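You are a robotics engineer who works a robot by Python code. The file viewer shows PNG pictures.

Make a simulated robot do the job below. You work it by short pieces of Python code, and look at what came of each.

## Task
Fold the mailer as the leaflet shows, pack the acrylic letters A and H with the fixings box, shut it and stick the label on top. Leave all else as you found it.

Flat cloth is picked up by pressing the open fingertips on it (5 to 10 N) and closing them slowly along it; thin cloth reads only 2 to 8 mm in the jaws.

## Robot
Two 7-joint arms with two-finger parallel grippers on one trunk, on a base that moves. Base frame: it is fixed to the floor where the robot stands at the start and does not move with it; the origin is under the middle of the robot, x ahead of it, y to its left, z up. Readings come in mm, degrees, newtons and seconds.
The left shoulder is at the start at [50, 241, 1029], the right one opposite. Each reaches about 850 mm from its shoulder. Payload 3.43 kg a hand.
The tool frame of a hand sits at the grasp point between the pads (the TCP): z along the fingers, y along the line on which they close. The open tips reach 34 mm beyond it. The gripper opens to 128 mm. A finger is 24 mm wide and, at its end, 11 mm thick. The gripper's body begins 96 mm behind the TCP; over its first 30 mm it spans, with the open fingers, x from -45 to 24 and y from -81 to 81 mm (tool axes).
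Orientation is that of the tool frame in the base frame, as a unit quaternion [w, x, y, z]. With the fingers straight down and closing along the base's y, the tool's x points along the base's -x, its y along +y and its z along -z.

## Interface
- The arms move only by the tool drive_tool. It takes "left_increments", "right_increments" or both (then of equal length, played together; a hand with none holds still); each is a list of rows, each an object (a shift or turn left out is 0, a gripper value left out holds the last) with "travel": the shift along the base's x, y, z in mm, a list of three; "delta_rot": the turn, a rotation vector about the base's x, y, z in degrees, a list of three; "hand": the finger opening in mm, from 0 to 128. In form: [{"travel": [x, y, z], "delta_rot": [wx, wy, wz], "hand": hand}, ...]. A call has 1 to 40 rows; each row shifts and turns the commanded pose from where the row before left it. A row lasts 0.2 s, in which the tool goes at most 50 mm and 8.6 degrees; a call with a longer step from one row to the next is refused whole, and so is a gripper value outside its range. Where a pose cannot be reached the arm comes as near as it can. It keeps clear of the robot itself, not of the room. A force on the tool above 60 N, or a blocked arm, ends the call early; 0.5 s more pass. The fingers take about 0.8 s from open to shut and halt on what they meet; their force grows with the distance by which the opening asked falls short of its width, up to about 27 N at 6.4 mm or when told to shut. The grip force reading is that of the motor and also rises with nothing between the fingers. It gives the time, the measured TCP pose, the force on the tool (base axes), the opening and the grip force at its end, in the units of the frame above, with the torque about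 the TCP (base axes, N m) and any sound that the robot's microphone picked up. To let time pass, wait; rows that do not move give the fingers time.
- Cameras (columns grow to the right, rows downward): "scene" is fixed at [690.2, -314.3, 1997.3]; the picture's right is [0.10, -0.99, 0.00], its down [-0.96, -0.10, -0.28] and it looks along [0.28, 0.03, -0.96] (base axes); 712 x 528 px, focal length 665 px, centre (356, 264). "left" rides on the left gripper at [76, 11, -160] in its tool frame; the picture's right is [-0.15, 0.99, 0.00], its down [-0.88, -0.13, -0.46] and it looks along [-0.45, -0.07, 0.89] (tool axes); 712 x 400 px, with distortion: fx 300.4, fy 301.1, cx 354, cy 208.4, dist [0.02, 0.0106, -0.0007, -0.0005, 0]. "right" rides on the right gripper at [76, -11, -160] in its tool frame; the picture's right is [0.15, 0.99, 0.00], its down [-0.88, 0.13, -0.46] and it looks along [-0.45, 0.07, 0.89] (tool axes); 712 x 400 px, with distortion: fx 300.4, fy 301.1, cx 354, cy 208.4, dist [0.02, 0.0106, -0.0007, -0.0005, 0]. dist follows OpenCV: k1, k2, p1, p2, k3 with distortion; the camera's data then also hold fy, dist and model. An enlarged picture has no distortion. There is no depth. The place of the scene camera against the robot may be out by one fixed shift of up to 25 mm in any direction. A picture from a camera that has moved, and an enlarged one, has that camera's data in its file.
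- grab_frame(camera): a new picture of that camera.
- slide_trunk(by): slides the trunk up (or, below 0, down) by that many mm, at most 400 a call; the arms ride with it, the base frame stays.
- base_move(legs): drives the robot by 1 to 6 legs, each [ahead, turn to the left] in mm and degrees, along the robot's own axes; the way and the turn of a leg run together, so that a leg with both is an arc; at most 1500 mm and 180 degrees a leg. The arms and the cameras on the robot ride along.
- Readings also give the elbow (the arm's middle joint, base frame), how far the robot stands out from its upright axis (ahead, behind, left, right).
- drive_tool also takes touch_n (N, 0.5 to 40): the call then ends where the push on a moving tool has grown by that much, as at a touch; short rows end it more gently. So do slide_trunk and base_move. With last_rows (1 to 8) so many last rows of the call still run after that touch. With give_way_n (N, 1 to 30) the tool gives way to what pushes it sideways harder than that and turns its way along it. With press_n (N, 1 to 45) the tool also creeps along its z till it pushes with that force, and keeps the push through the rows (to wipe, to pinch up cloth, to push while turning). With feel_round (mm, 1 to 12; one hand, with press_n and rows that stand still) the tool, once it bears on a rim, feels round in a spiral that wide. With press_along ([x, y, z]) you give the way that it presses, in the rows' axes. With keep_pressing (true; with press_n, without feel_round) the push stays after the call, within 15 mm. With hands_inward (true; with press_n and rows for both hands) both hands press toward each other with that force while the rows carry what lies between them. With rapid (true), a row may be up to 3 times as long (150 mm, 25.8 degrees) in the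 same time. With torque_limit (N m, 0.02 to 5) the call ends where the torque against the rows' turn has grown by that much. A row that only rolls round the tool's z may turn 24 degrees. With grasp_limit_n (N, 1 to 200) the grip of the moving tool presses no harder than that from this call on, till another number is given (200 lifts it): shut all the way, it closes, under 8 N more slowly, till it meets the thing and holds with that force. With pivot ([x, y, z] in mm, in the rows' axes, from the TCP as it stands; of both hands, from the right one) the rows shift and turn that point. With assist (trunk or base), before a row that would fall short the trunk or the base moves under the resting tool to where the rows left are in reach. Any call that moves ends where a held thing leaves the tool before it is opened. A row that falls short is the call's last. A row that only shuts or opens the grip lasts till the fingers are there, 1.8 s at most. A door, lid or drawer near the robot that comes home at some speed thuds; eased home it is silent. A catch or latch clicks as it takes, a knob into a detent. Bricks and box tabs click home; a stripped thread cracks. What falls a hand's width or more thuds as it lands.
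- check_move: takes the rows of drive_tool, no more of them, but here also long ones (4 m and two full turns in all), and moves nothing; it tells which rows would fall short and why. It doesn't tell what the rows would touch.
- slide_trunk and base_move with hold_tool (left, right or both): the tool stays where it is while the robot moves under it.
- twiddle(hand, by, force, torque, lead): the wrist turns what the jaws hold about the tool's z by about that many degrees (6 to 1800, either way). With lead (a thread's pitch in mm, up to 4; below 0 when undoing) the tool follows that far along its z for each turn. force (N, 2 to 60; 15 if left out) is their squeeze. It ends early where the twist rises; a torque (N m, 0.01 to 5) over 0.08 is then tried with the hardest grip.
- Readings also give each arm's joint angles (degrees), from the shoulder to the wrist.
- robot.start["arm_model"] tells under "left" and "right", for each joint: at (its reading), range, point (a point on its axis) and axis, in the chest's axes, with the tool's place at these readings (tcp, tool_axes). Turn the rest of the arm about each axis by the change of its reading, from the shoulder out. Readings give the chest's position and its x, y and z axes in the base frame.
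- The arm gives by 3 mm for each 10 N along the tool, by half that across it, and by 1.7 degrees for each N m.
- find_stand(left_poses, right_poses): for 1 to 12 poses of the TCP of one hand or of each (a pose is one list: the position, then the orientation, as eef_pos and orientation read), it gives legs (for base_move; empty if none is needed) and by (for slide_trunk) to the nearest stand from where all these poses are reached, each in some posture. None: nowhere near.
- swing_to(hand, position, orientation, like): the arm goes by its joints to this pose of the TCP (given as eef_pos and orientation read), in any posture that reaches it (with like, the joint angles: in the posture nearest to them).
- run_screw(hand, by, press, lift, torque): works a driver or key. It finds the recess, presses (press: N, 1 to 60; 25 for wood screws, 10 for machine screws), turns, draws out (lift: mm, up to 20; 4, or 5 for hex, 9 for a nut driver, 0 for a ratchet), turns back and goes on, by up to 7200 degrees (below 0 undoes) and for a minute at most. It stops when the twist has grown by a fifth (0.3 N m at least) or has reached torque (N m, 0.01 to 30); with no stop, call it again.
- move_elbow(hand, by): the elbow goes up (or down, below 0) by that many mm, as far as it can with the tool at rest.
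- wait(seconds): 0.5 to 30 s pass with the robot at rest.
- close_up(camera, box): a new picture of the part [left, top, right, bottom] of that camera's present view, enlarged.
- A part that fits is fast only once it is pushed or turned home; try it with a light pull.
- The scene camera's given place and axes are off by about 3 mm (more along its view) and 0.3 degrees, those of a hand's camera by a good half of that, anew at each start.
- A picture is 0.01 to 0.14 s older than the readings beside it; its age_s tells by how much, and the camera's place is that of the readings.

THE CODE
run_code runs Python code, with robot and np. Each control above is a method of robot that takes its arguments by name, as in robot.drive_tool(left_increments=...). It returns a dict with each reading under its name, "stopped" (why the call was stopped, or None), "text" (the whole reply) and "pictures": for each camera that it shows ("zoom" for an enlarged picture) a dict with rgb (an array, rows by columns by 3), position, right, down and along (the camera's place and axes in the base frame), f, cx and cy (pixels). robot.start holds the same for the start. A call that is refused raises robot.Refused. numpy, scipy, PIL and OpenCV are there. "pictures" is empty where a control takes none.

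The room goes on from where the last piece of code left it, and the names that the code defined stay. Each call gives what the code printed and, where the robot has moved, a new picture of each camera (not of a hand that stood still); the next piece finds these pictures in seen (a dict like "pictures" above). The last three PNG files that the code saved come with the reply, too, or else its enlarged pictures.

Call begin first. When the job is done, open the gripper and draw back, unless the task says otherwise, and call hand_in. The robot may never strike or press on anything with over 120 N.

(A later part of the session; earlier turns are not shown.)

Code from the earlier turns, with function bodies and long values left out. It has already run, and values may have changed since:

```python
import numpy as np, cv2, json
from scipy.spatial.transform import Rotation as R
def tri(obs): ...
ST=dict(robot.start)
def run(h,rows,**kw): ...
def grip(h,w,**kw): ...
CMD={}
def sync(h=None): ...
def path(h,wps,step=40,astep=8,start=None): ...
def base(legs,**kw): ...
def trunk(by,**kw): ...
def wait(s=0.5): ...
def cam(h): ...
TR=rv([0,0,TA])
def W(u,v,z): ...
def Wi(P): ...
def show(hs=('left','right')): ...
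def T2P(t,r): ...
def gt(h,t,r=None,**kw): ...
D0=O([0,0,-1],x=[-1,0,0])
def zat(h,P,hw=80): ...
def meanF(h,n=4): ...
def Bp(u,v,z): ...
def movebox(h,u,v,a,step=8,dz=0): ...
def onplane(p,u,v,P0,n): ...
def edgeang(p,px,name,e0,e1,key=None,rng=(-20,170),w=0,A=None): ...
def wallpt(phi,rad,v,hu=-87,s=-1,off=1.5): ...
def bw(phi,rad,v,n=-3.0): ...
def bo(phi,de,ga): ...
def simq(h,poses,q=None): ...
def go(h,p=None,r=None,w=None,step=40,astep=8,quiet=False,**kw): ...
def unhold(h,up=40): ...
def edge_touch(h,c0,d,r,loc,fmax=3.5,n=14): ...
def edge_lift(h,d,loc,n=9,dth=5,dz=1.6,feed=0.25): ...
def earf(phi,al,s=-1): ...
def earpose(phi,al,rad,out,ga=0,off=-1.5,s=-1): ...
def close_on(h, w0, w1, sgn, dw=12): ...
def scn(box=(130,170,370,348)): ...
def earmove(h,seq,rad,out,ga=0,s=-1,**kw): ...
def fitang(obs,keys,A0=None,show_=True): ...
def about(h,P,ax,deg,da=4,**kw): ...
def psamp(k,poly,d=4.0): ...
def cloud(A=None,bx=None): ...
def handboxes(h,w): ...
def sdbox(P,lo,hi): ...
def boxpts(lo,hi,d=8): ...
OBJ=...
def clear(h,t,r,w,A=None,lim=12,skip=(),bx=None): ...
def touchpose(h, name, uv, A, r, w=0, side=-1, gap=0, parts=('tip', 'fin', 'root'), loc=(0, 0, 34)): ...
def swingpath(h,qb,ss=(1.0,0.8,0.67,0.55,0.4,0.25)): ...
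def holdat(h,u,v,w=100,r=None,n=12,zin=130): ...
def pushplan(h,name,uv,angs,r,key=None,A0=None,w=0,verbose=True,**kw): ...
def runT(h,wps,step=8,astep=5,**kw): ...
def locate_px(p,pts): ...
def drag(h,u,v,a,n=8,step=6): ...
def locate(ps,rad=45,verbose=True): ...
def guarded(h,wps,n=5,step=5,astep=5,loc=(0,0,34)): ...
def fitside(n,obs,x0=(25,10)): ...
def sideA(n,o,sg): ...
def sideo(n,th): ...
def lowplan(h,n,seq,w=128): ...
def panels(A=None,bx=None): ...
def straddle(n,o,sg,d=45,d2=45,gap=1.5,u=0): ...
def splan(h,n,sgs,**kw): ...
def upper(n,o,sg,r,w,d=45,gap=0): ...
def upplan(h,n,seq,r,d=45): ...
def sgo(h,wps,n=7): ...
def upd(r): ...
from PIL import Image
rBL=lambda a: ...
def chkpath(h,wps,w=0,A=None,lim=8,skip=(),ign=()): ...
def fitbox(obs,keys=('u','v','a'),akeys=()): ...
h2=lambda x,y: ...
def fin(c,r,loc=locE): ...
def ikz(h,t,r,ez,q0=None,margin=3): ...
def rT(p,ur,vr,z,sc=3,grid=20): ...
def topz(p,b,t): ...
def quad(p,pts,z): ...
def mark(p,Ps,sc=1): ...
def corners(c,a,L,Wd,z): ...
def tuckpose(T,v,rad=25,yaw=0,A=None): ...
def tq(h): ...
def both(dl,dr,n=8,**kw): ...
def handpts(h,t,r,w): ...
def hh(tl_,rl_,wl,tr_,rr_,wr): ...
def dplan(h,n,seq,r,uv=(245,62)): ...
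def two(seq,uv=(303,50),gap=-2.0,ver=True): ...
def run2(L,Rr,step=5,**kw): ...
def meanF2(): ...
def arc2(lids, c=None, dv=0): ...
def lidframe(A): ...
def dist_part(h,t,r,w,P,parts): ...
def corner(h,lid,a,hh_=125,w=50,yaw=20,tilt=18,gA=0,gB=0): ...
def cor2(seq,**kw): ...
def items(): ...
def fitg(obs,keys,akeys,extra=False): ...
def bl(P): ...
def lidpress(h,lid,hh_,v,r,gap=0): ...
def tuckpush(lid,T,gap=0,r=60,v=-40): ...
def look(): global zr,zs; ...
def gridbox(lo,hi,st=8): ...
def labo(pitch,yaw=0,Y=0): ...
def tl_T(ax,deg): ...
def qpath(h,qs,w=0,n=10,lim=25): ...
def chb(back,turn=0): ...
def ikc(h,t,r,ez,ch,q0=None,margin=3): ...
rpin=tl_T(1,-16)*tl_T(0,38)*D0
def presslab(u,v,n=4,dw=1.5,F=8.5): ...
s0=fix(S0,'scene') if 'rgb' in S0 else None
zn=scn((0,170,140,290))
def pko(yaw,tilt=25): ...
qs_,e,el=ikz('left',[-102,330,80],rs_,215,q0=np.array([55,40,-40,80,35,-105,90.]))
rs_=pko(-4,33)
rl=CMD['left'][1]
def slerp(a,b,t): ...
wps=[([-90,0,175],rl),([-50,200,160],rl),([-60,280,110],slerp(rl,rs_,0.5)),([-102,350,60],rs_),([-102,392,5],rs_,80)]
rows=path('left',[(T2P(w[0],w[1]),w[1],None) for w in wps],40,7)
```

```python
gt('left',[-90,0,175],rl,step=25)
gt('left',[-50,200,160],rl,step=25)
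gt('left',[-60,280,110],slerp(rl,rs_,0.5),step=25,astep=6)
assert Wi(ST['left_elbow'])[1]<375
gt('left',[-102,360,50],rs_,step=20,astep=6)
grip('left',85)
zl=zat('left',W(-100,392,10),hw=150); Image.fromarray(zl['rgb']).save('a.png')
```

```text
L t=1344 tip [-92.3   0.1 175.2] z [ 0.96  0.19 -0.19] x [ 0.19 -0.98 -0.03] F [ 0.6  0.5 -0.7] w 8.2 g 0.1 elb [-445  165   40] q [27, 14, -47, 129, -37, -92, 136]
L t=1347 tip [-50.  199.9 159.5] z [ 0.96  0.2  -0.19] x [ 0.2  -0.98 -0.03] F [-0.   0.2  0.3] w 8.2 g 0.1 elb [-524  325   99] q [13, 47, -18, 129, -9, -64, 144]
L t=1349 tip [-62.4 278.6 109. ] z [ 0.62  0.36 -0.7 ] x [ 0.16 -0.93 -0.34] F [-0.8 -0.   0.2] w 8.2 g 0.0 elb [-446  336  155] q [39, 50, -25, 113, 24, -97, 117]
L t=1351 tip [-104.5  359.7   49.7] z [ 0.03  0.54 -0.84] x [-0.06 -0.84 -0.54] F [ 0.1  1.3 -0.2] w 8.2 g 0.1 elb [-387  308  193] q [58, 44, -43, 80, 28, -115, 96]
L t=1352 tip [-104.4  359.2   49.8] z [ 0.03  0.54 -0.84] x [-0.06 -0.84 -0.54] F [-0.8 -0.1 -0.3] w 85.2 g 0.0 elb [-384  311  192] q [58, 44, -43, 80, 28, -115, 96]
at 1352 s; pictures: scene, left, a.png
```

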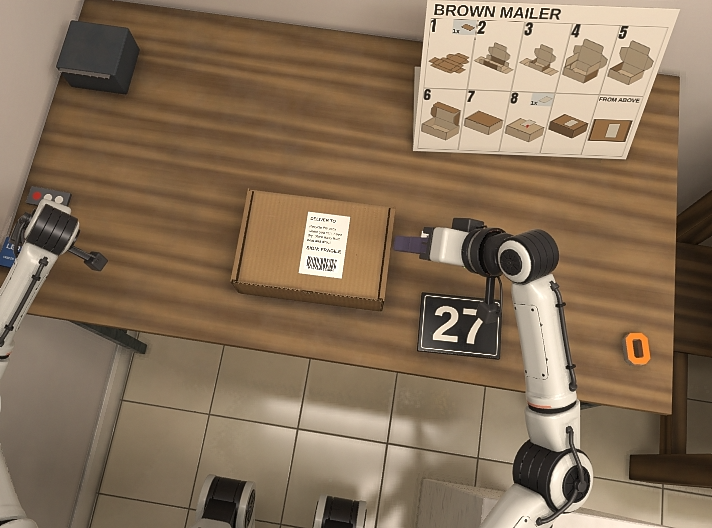

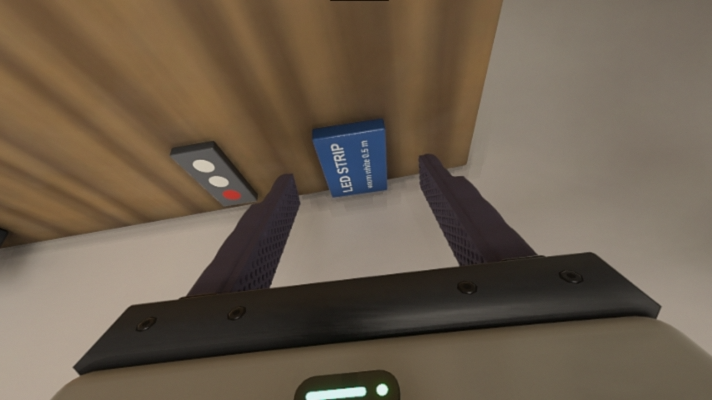

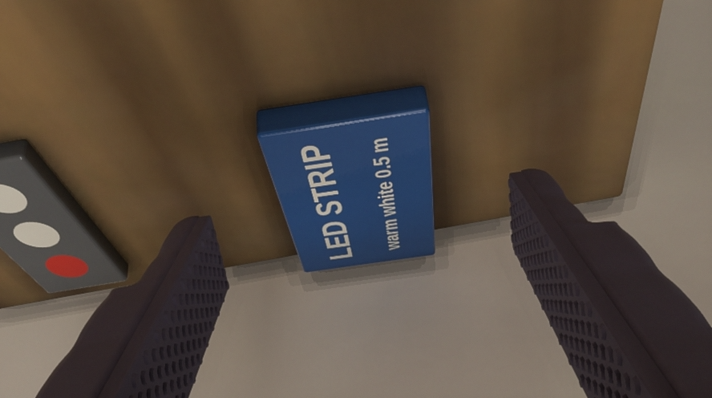

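```python
SC=[]
for nm,a_,b_ in [('farL',(304,271),(29,294)),('farR',(258,136),(213,335)),('nearR',(429,109),(168,455))]:
    P,e=tri([(zl,*a_),(zn,*b_)]); SC.append(Wi(P)); print(nm,Wi(P),e)
print('centre',(SC[0]+SC[2])/2,'yaw',np.degrees(np.arctan2(-(SC[0]-SC[1])[0],(SC[0]-SC[1])[1])))
r=upd(robot.move_elbow(hand='left',by=35)); sync(); show('left')
```

```text
farL [-68.4 441.    4.9] [0.1, 0.1]
farR [-74.6 356.5   5.4] [0.3, 0.3]
nearR [-130.1  359.2    6.6] [0.6, 0.6]
centre [-99.3 400.1   5.8] yaw -4.156300330349661
L t=1352 tip [-103.4  359.1   49.4] z [ 0.03  0.54 -0.84] x [-0.06 -0.84 -0.55] F [-0.7 -0.6  0.6] w 85.2 g 0.1 elb [-386  326  230] q [68, 49, -60, 80, 41, -110, 104]
at 1353 s; pictures: scene
```

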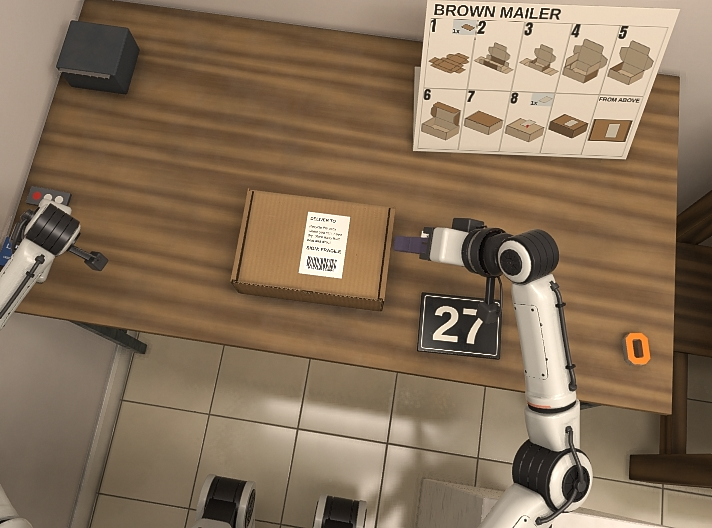

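```python
gt('left',[-99.5,398,18],rs_,step=10,w=76,touch_n=4)
r=gt('left',[-99.5,402,4.0],rs_,step=2,touch_n=3)
print(meanF('left'))
zl=zat('left',W(-100,392,5),hw=130); Image.fromarray(zl['rgb']).save('a.png')
```

```text
L t=1355 tip [-99.8 398.9  17.2] z [ 0.04  0.55 -0.84] x [-0.06 -0.84 -0.55] F [ 0.7 -1.4  0.2] w 76.0 g 0.1 elb [-397  335  224] q [65, 51, -60, 75, 40, -103, 100]
L t=1357 tip [-98.6 401.2   4.5] z [ 0.04  0.55 -0.84] x [-0.05 -0.84 -0.55] F [-0.6 -0.7  0.9] w 76.0 g 0.1 elb [-397  335  218] q [63, 51, -60, 74, 39, -101, 101]
[-0.3 -0.8  2.4]
at 1358 s; pictures: scene, left, a.png
```

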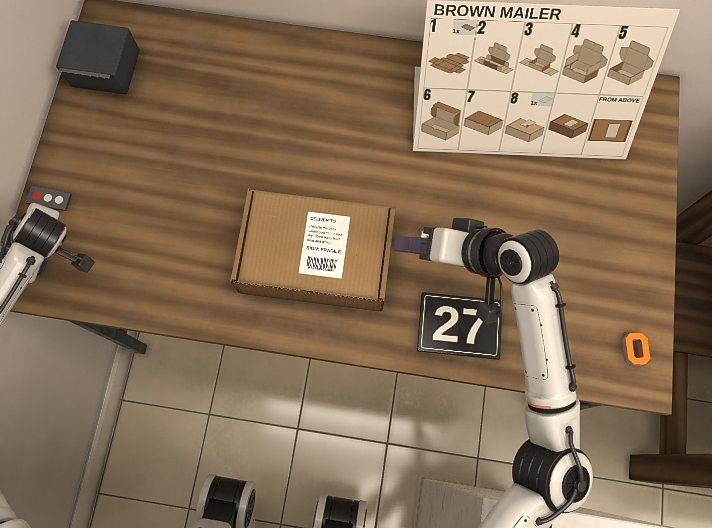

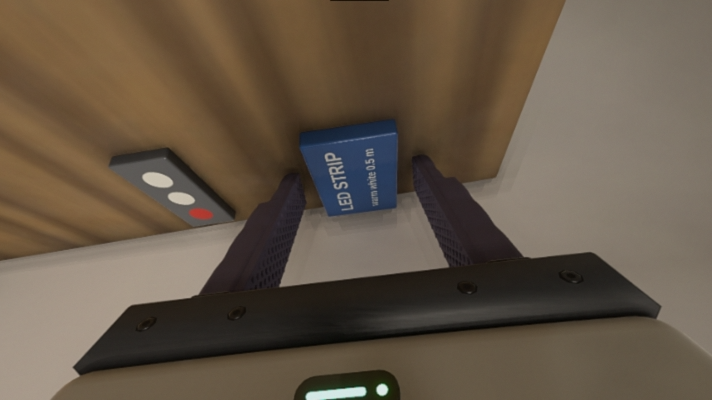

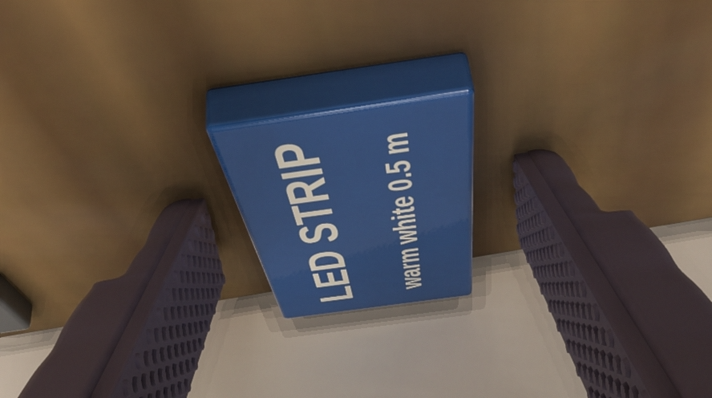

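```python
gt('left',[-99.5,402,5.6],rs_,step=2,quiet=True)
grip('left',62)
grip('left',0,grasp_limit_n=8)
assert 50<ST['left_gripper_width']<60
gt('left',[-103,367.5,5.9],pko(-2,33),step=4,touch_n=6)
grip('left',72)
gt('left',[-103,345,45],pko(-2,33),step=8)
gt('left',[-40,250,90],pko(0,40),step=20)
zn2=scn((0,170,140,290))
a1=rT(zn2,(-170,70),(280,460),6,sc=3); a0=rT(s0,(-170,70),(280,460),6,sc=3)
Image.fromarray(np.hstack([a0,a1])).save('a.png')
```

```text
L t=1359 tip [-98.3 401.5   6. ] z [ 0.04  0.54 -0.84] x [-0.05 -0.84 -0.55] F [-0.4  0.2  0.6] w 62.2 g 0.0 elb [-398  333  217] q [63, 51, -60, 74, 39, -101, 101]
L t=1360 tip [-98.3 401.5   6. ] z [ 0.04  0.54 -0.84] x [-0.05 -0.84 -0.55] F [ 0.8 -0.6 -0.3] w 55.5 g 5.7 elb [-398  333  217] q [63, 51, -60, 74, 39, -101, 101]
L t=1363 tip [-103.3  367.1    6. ] z [ 0.02  0.54 -0.84] x [-0.03 -0.84 -0.54] F [ 0.9 -0.1 -0.4] w 55.5 g 6.2 elb [-393  324  215] q [63, 48, -60, 77, 39, -105, 106]
L t=1364 tip [-103.   367.5    5.3] z [ 0.02  0.54 -0.84] x [-0.02 -0.84 -0.54] F [-0.1  0.3  0.7] w 71.9 g 0.1 elb [-390  321  214] q [63, 48, -60, 77, 39, -105, 106]
L t=1365 tip [-102.8  344.8   44.7] z [ 0.02  0.54 -0.84] x [-0.03 -0.84 -0.54] F [ 0.6  0.  -0.4] w 71.9 g 0.1 elb [-383  319  226] q [66, 47, -59, 80, 40, -112, 106]
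L t=1367 tip [-40.3 250.   90.2] z [-0.    0.64 -0.77] x [ 0.   -0.77 -0.64] F [-0.   0.4  0.2] w 71.9 g 0.1 elb [-307  216  259] q [79, 25, -70, 58, 36, -116, 110]
at 1367 s; pictures: scene, left, a.png
```

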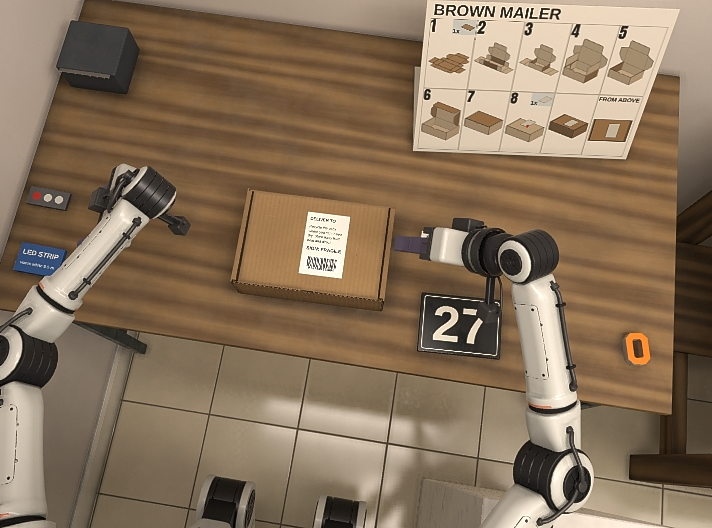

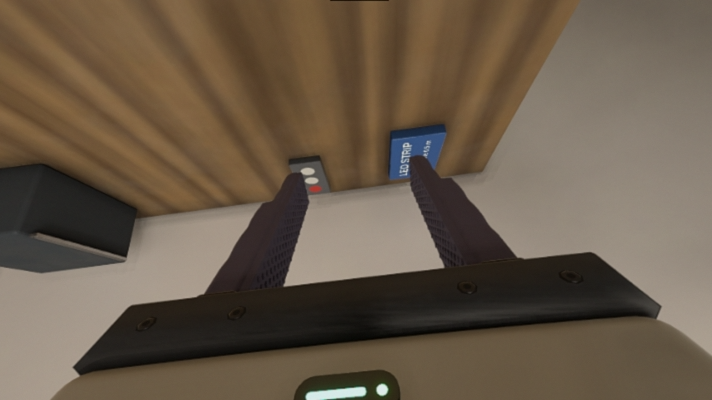

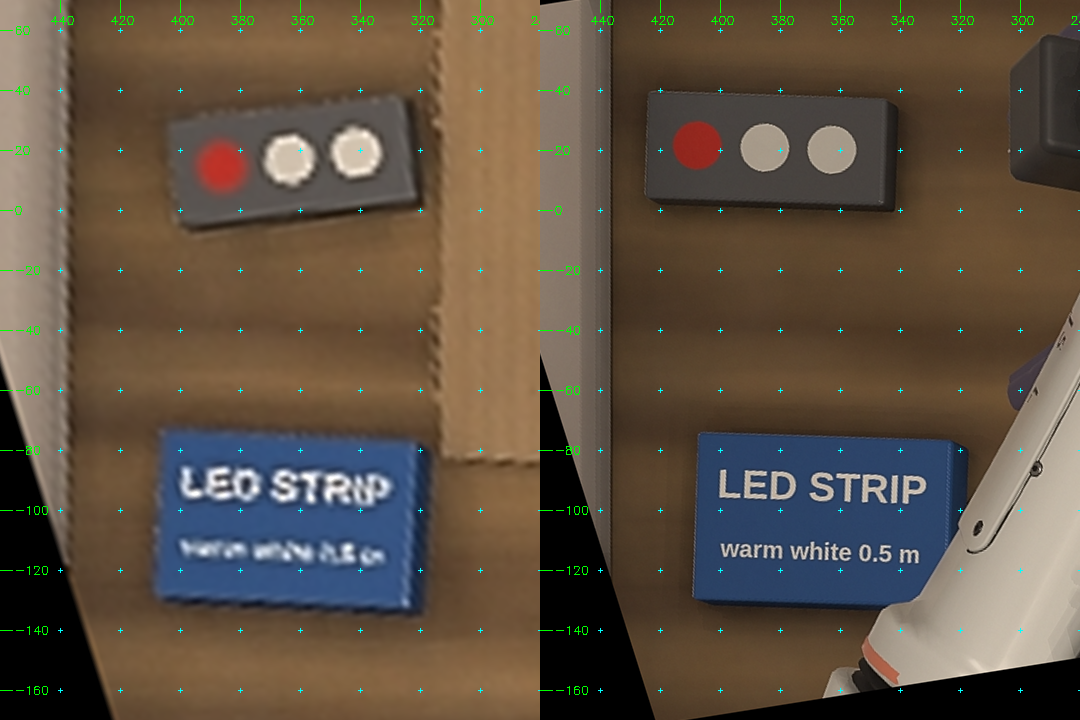

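```python
OBJ['strip']=gridbox((-134,322,-3),(-73,408,7)); OBJ['remote']=gridbox((1,345,-3),(40,426,5))
base([[110,0]])
rr_=pko(-2,33)
chkpath('left',[([21,350,45],rr_,58),([21,390,5.5],rr_,58)],lim=25)
gt('left',[21,355,40],rr_,step=20,w=58)
zl=zat('left',W(21,385,5),hw=130); Image.fromarray(zl['rgb']).save('a.png')
```

```text
[545.7, -159.0, -3.8] [667.0, 280.0, 424.0, 483.0] None
[ 21. 350.  45.] [  78   48  -77   74   50 -104  110] err 0.0 elb [-262.  318.  266.] {}
[ 21. 390.   6.] [ 75  50 -78  70  49 -96 107] err 0.0 elb [-272.  326.  254.] {'remote/tip+': 9.0, 'table/tip+': 2.0}
elbow v range 237.0 326.0
L t=1372 tip [ 20.  357.3  39.6] z [ 0.02  0.54 -0.84] x [-0.03 -0.84 -0.54] F [-0.4  0.2  0.4] w 63.2 g 0.0 elb [-261  314  237] q [70, 46, -65, 74, 42, -107, 106]
at 1372 s; pictures: scene, right, left, a.png
```

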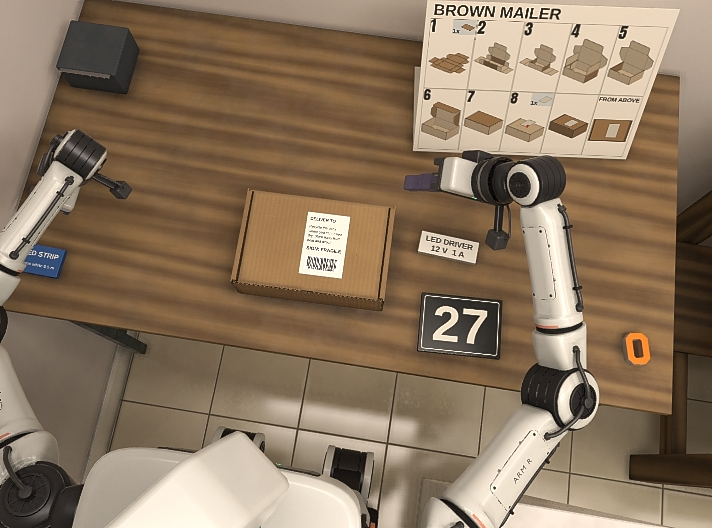

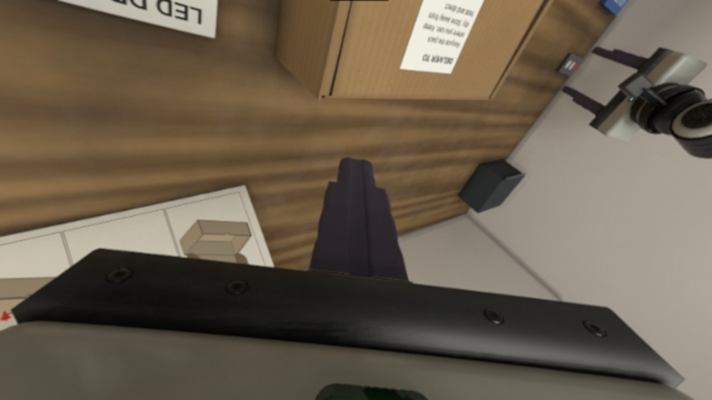

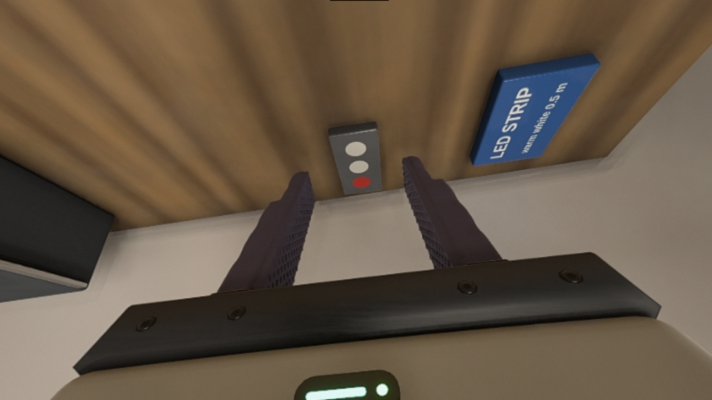

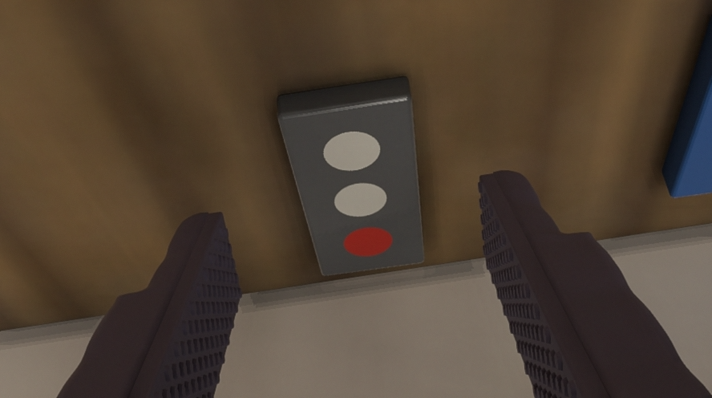

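```python
gt('left',[21,388,16],rr_,step=8,touch_n=4)
gt('left',[21,392,5.2],rr_,step=2,touch_n=3)
f=meanF('left'); print(f)
grip('left',42)
grip('left',0,grasp_limit_n=8)
assert 30<ST['left_gripper_width']<40
gt('left',[16.0,370.5,5.5],pko(6,33),step=3,astep=1.2,touch_n=6)
grip('left',54)
gt('left',[16,348,45],pko(6,33),step=8)
gt('left',[60,250,90],pko(0,40),step=20)
zn2=scn((0,170,140,290))
a1=rT(zn2,(-170,70),(280,460),5,sc=3); a0=rT(s0,(-170,70),(280,460),5,sc=3)
Image.fromarray(np.hstack([a0,a1])).save('a.png')
```

```text
resync left [-1.3 -3.1  1.3]
L t=1374 tip [ 22.1 391.2  14.7] z [ 0.02  0.55 -0.84] x [-0.03 -0.84 -0.55] F [-0.3 -1.  -0.1] w 63.0 g 0.0 elb [-272  320  236] q [68, 48, -65, 70, 42, -101, 103]
L t=1376 tip [ 21.6 391.    4.9] z [ 0.02  0.54 -0.84] x [-0.04 -0.84 -0.54] F [ 0.4 -0.6  0.4] w 60.1 g 0.0 elb [-272  322  227] q [67, 48, -65, 70, 41, -100, 103]
[-0.3  0.1 -0.4]
L t=1378 tip [ 21.9 390.9   5. ] z [ 0.02  0.55 -0.84] x [-0.03 -0.84 -0.55] F [-0.2 -0.2  0.1] w 41.8 g 0.1 elb [-272  322  227] q [67, 48, -65, 70, 41, -100, 103]
L t=1379 tip [ 21.9 390.9   5. ] z [ 0.02  0.55 -0.84] x [-0.03 -0.84 -0.55] F [ 0.7 -0.7 -0.3] w 35.4 g 6.9 elb [-272  322  227] q [67, 48, -65, 70, 41, -100, 103]
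  resync left [ 0.1  3.8 -0.5]
L t=1381 tip [ 16.2 366.7   6. ] z [-0.05  0.54 -0.84] x [ 0.09 -0.83 -0.54] F [-0.8  0.1 -0.9] w 35.6 g 7.4 elb [-256  303  226] q [68, 44, -64, 66, 41, -105, 110]
L t=1382 tip [ 16.2 366.6   6. ] z [-0.05  0.54 -0.84] x [ 0.09 -0.83 -0.54] F [ 0.  -0.3  0.1] w 54.5 g 0.0 elb [-256  303  226] q [68, 44, -64, 66, 41, -105, 110]
L t=1383 tip [ 15.3 350.   45.8] z [-0.06  0.54 -0.84] x [ 0.09 -0.83 -0.54] F [-0.4  0.9 -0.9] w 54.5 g 0.0 elb [-252  302  242] q [72, 43, -65, 70, 43, -111, 111]
L t=1385 tip [ 58.7 251.6  89.4] z [-0.01  0.64 -0.77] x [-0.   -0.77 -0.64] F [-0.1  0.1 -0.5] w 54.5 g 0.1 elb [-203  226  275] q [82, 27, -77, 61, 43, -115, 113]
at 1385 s; pictures: scene, left, a.png
```

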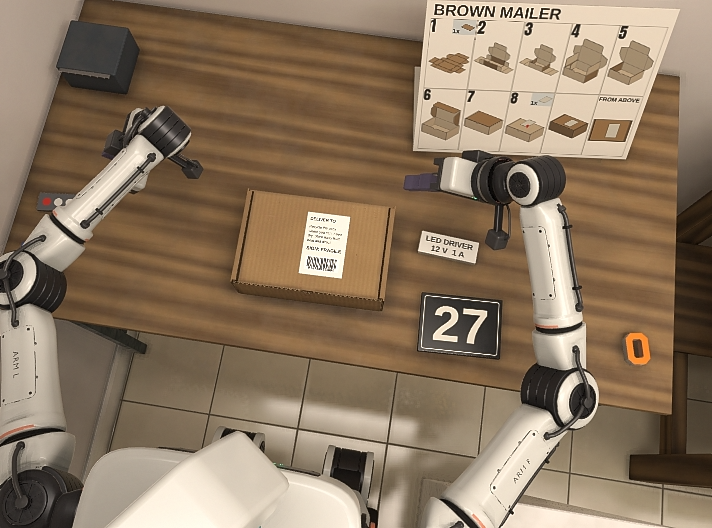

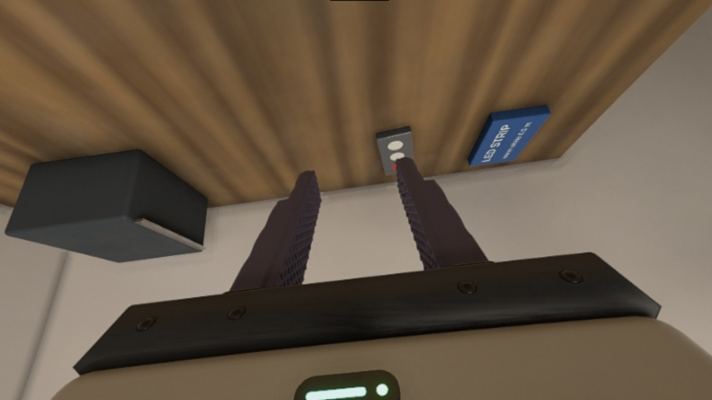

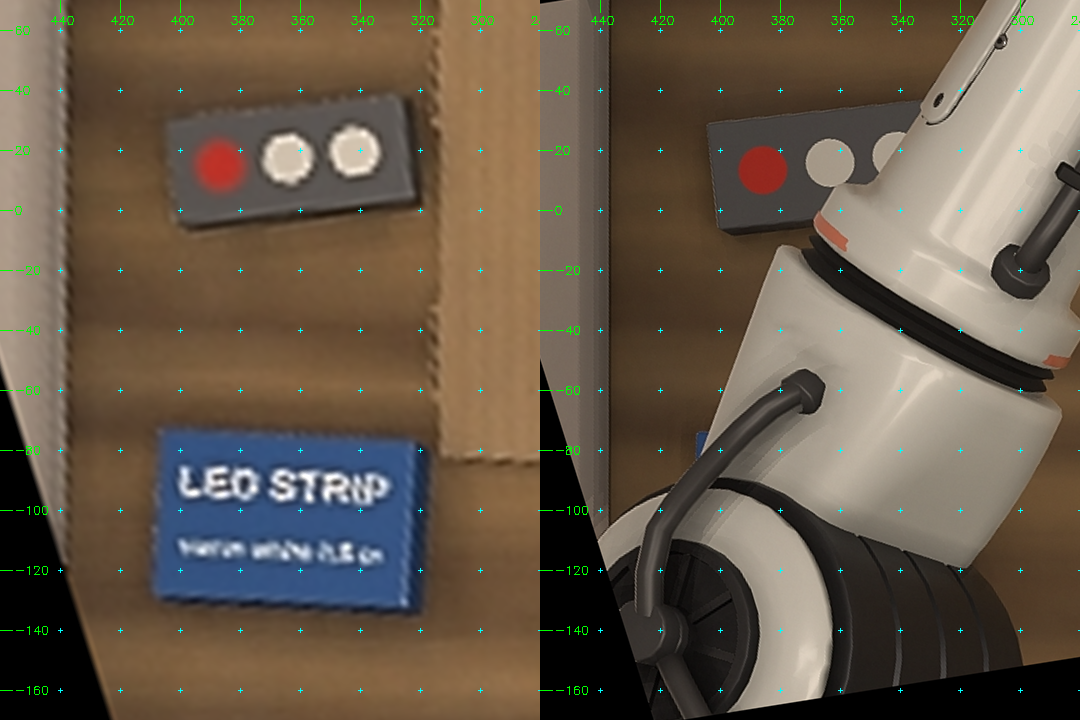

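```python
gt('right',[60,-290,200],rpin,step=20,quiet=True)
run('right',[dict(hand=80)]); run('left',[dict(hand=80)],grasp_limit_n=200)
try: trunk(100)
except Exception as e: print('trunk',e)
show()
base([[-220,0]])
wait(3); show()
sn=cam('scene')
Image.fromarray(np.hstack([s0['rgb'],sn['rgb']])).save('a.png')
zs=scn((222,178,412,319)); Image.fromarray(zs['rgb']).save('b.png')
zr=zat('right',W(-60,-160,60),hw=170); Image.fromarray(zr['rgb']).save('c.png')
```

```text
chest [544.8, -161.7, 1187.0] None
L t=1390 tip [ 58.3 250.3 189. ] z [-0.01  0.64 -0.77] x [-0.   -0.77 -0.64] F [0.6 0.  0.3] w 80.5 g 0.2 elb [-200  223  372] q [82, 27, -77, 61, 43, -115, 113]
R t=1390 tip [  62.8 -288.9  298.2] z [ 0.22  0.62 -0.76] x [-0.96  0.   -0.27] F [ 0.4  0.  -0.1] w 79.9 g 0.0 elb [-240 -563  362] q [78, 39, -49, 76, 97, -87, 29]
[330.7, -145.6, -3.4] [658.0, 280.0, 434.0, 496.0] None
L t=1395 tip [-158.3  254.   189.5] z [-0.01  0.64 -0.77] x [-0.   -0.77 -0.64] F [0.7 0.4 0. ] w 80.5 g 0.0 elb [-416  229  371] q [82, 27, -77, 62, 43, -115, 113]
R t=1395 tip [-155.4 -287.   301. ] z [ 0.22  0.62 -0.76] x [-0.96  0.   -0.27] F [-0.4 -0.3 -0.1] w 79.9 g 0.1 elb [-458 -561  365] q [78, 39, -49, 76, 97, -87, 29]
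at 1395 s; pictures: scene, right, left, a.png, b.png, c.png
```

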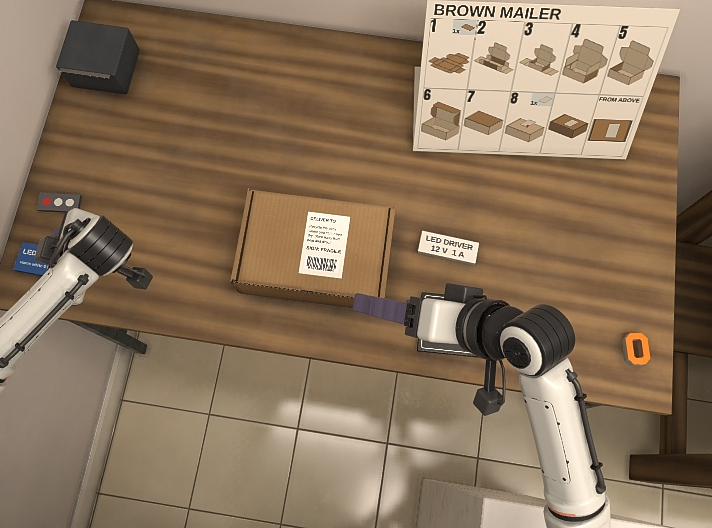

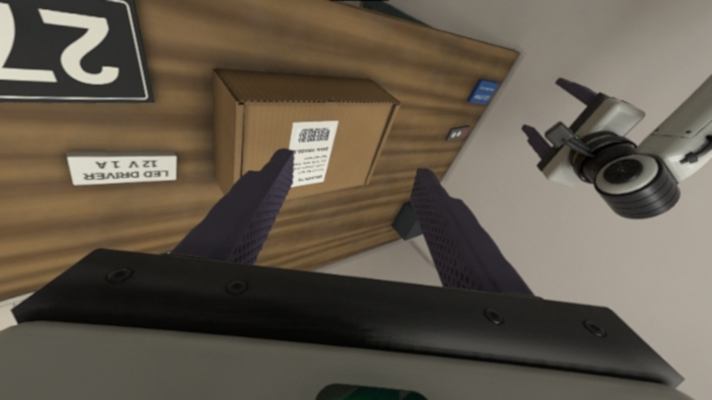

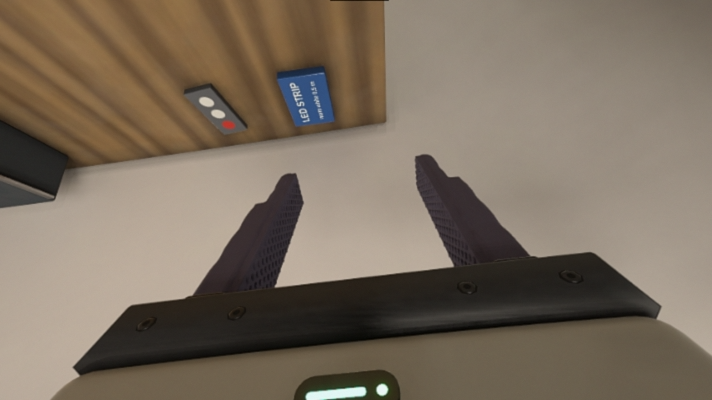

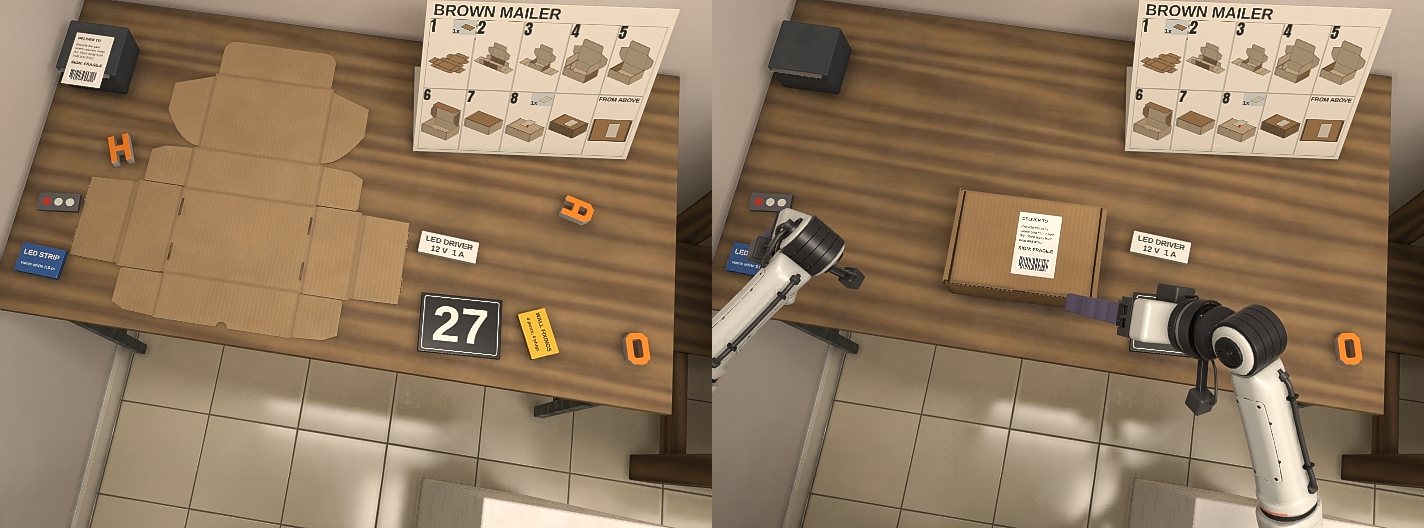

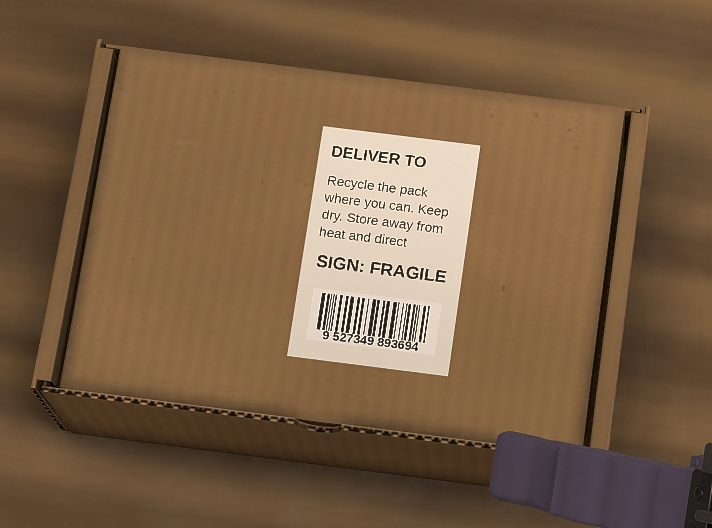

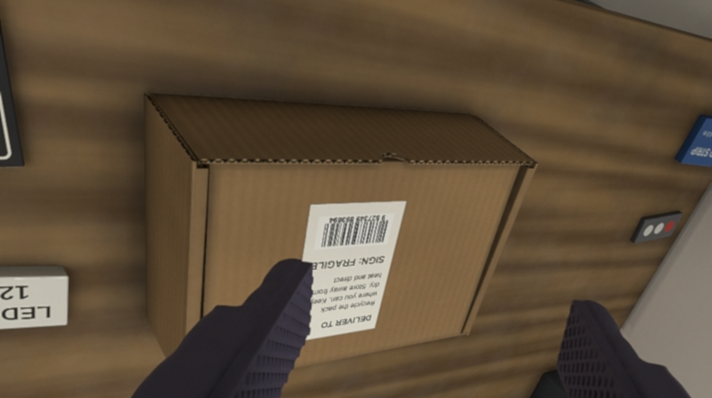

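Request:
hand_in()

```text
Handed in.
```

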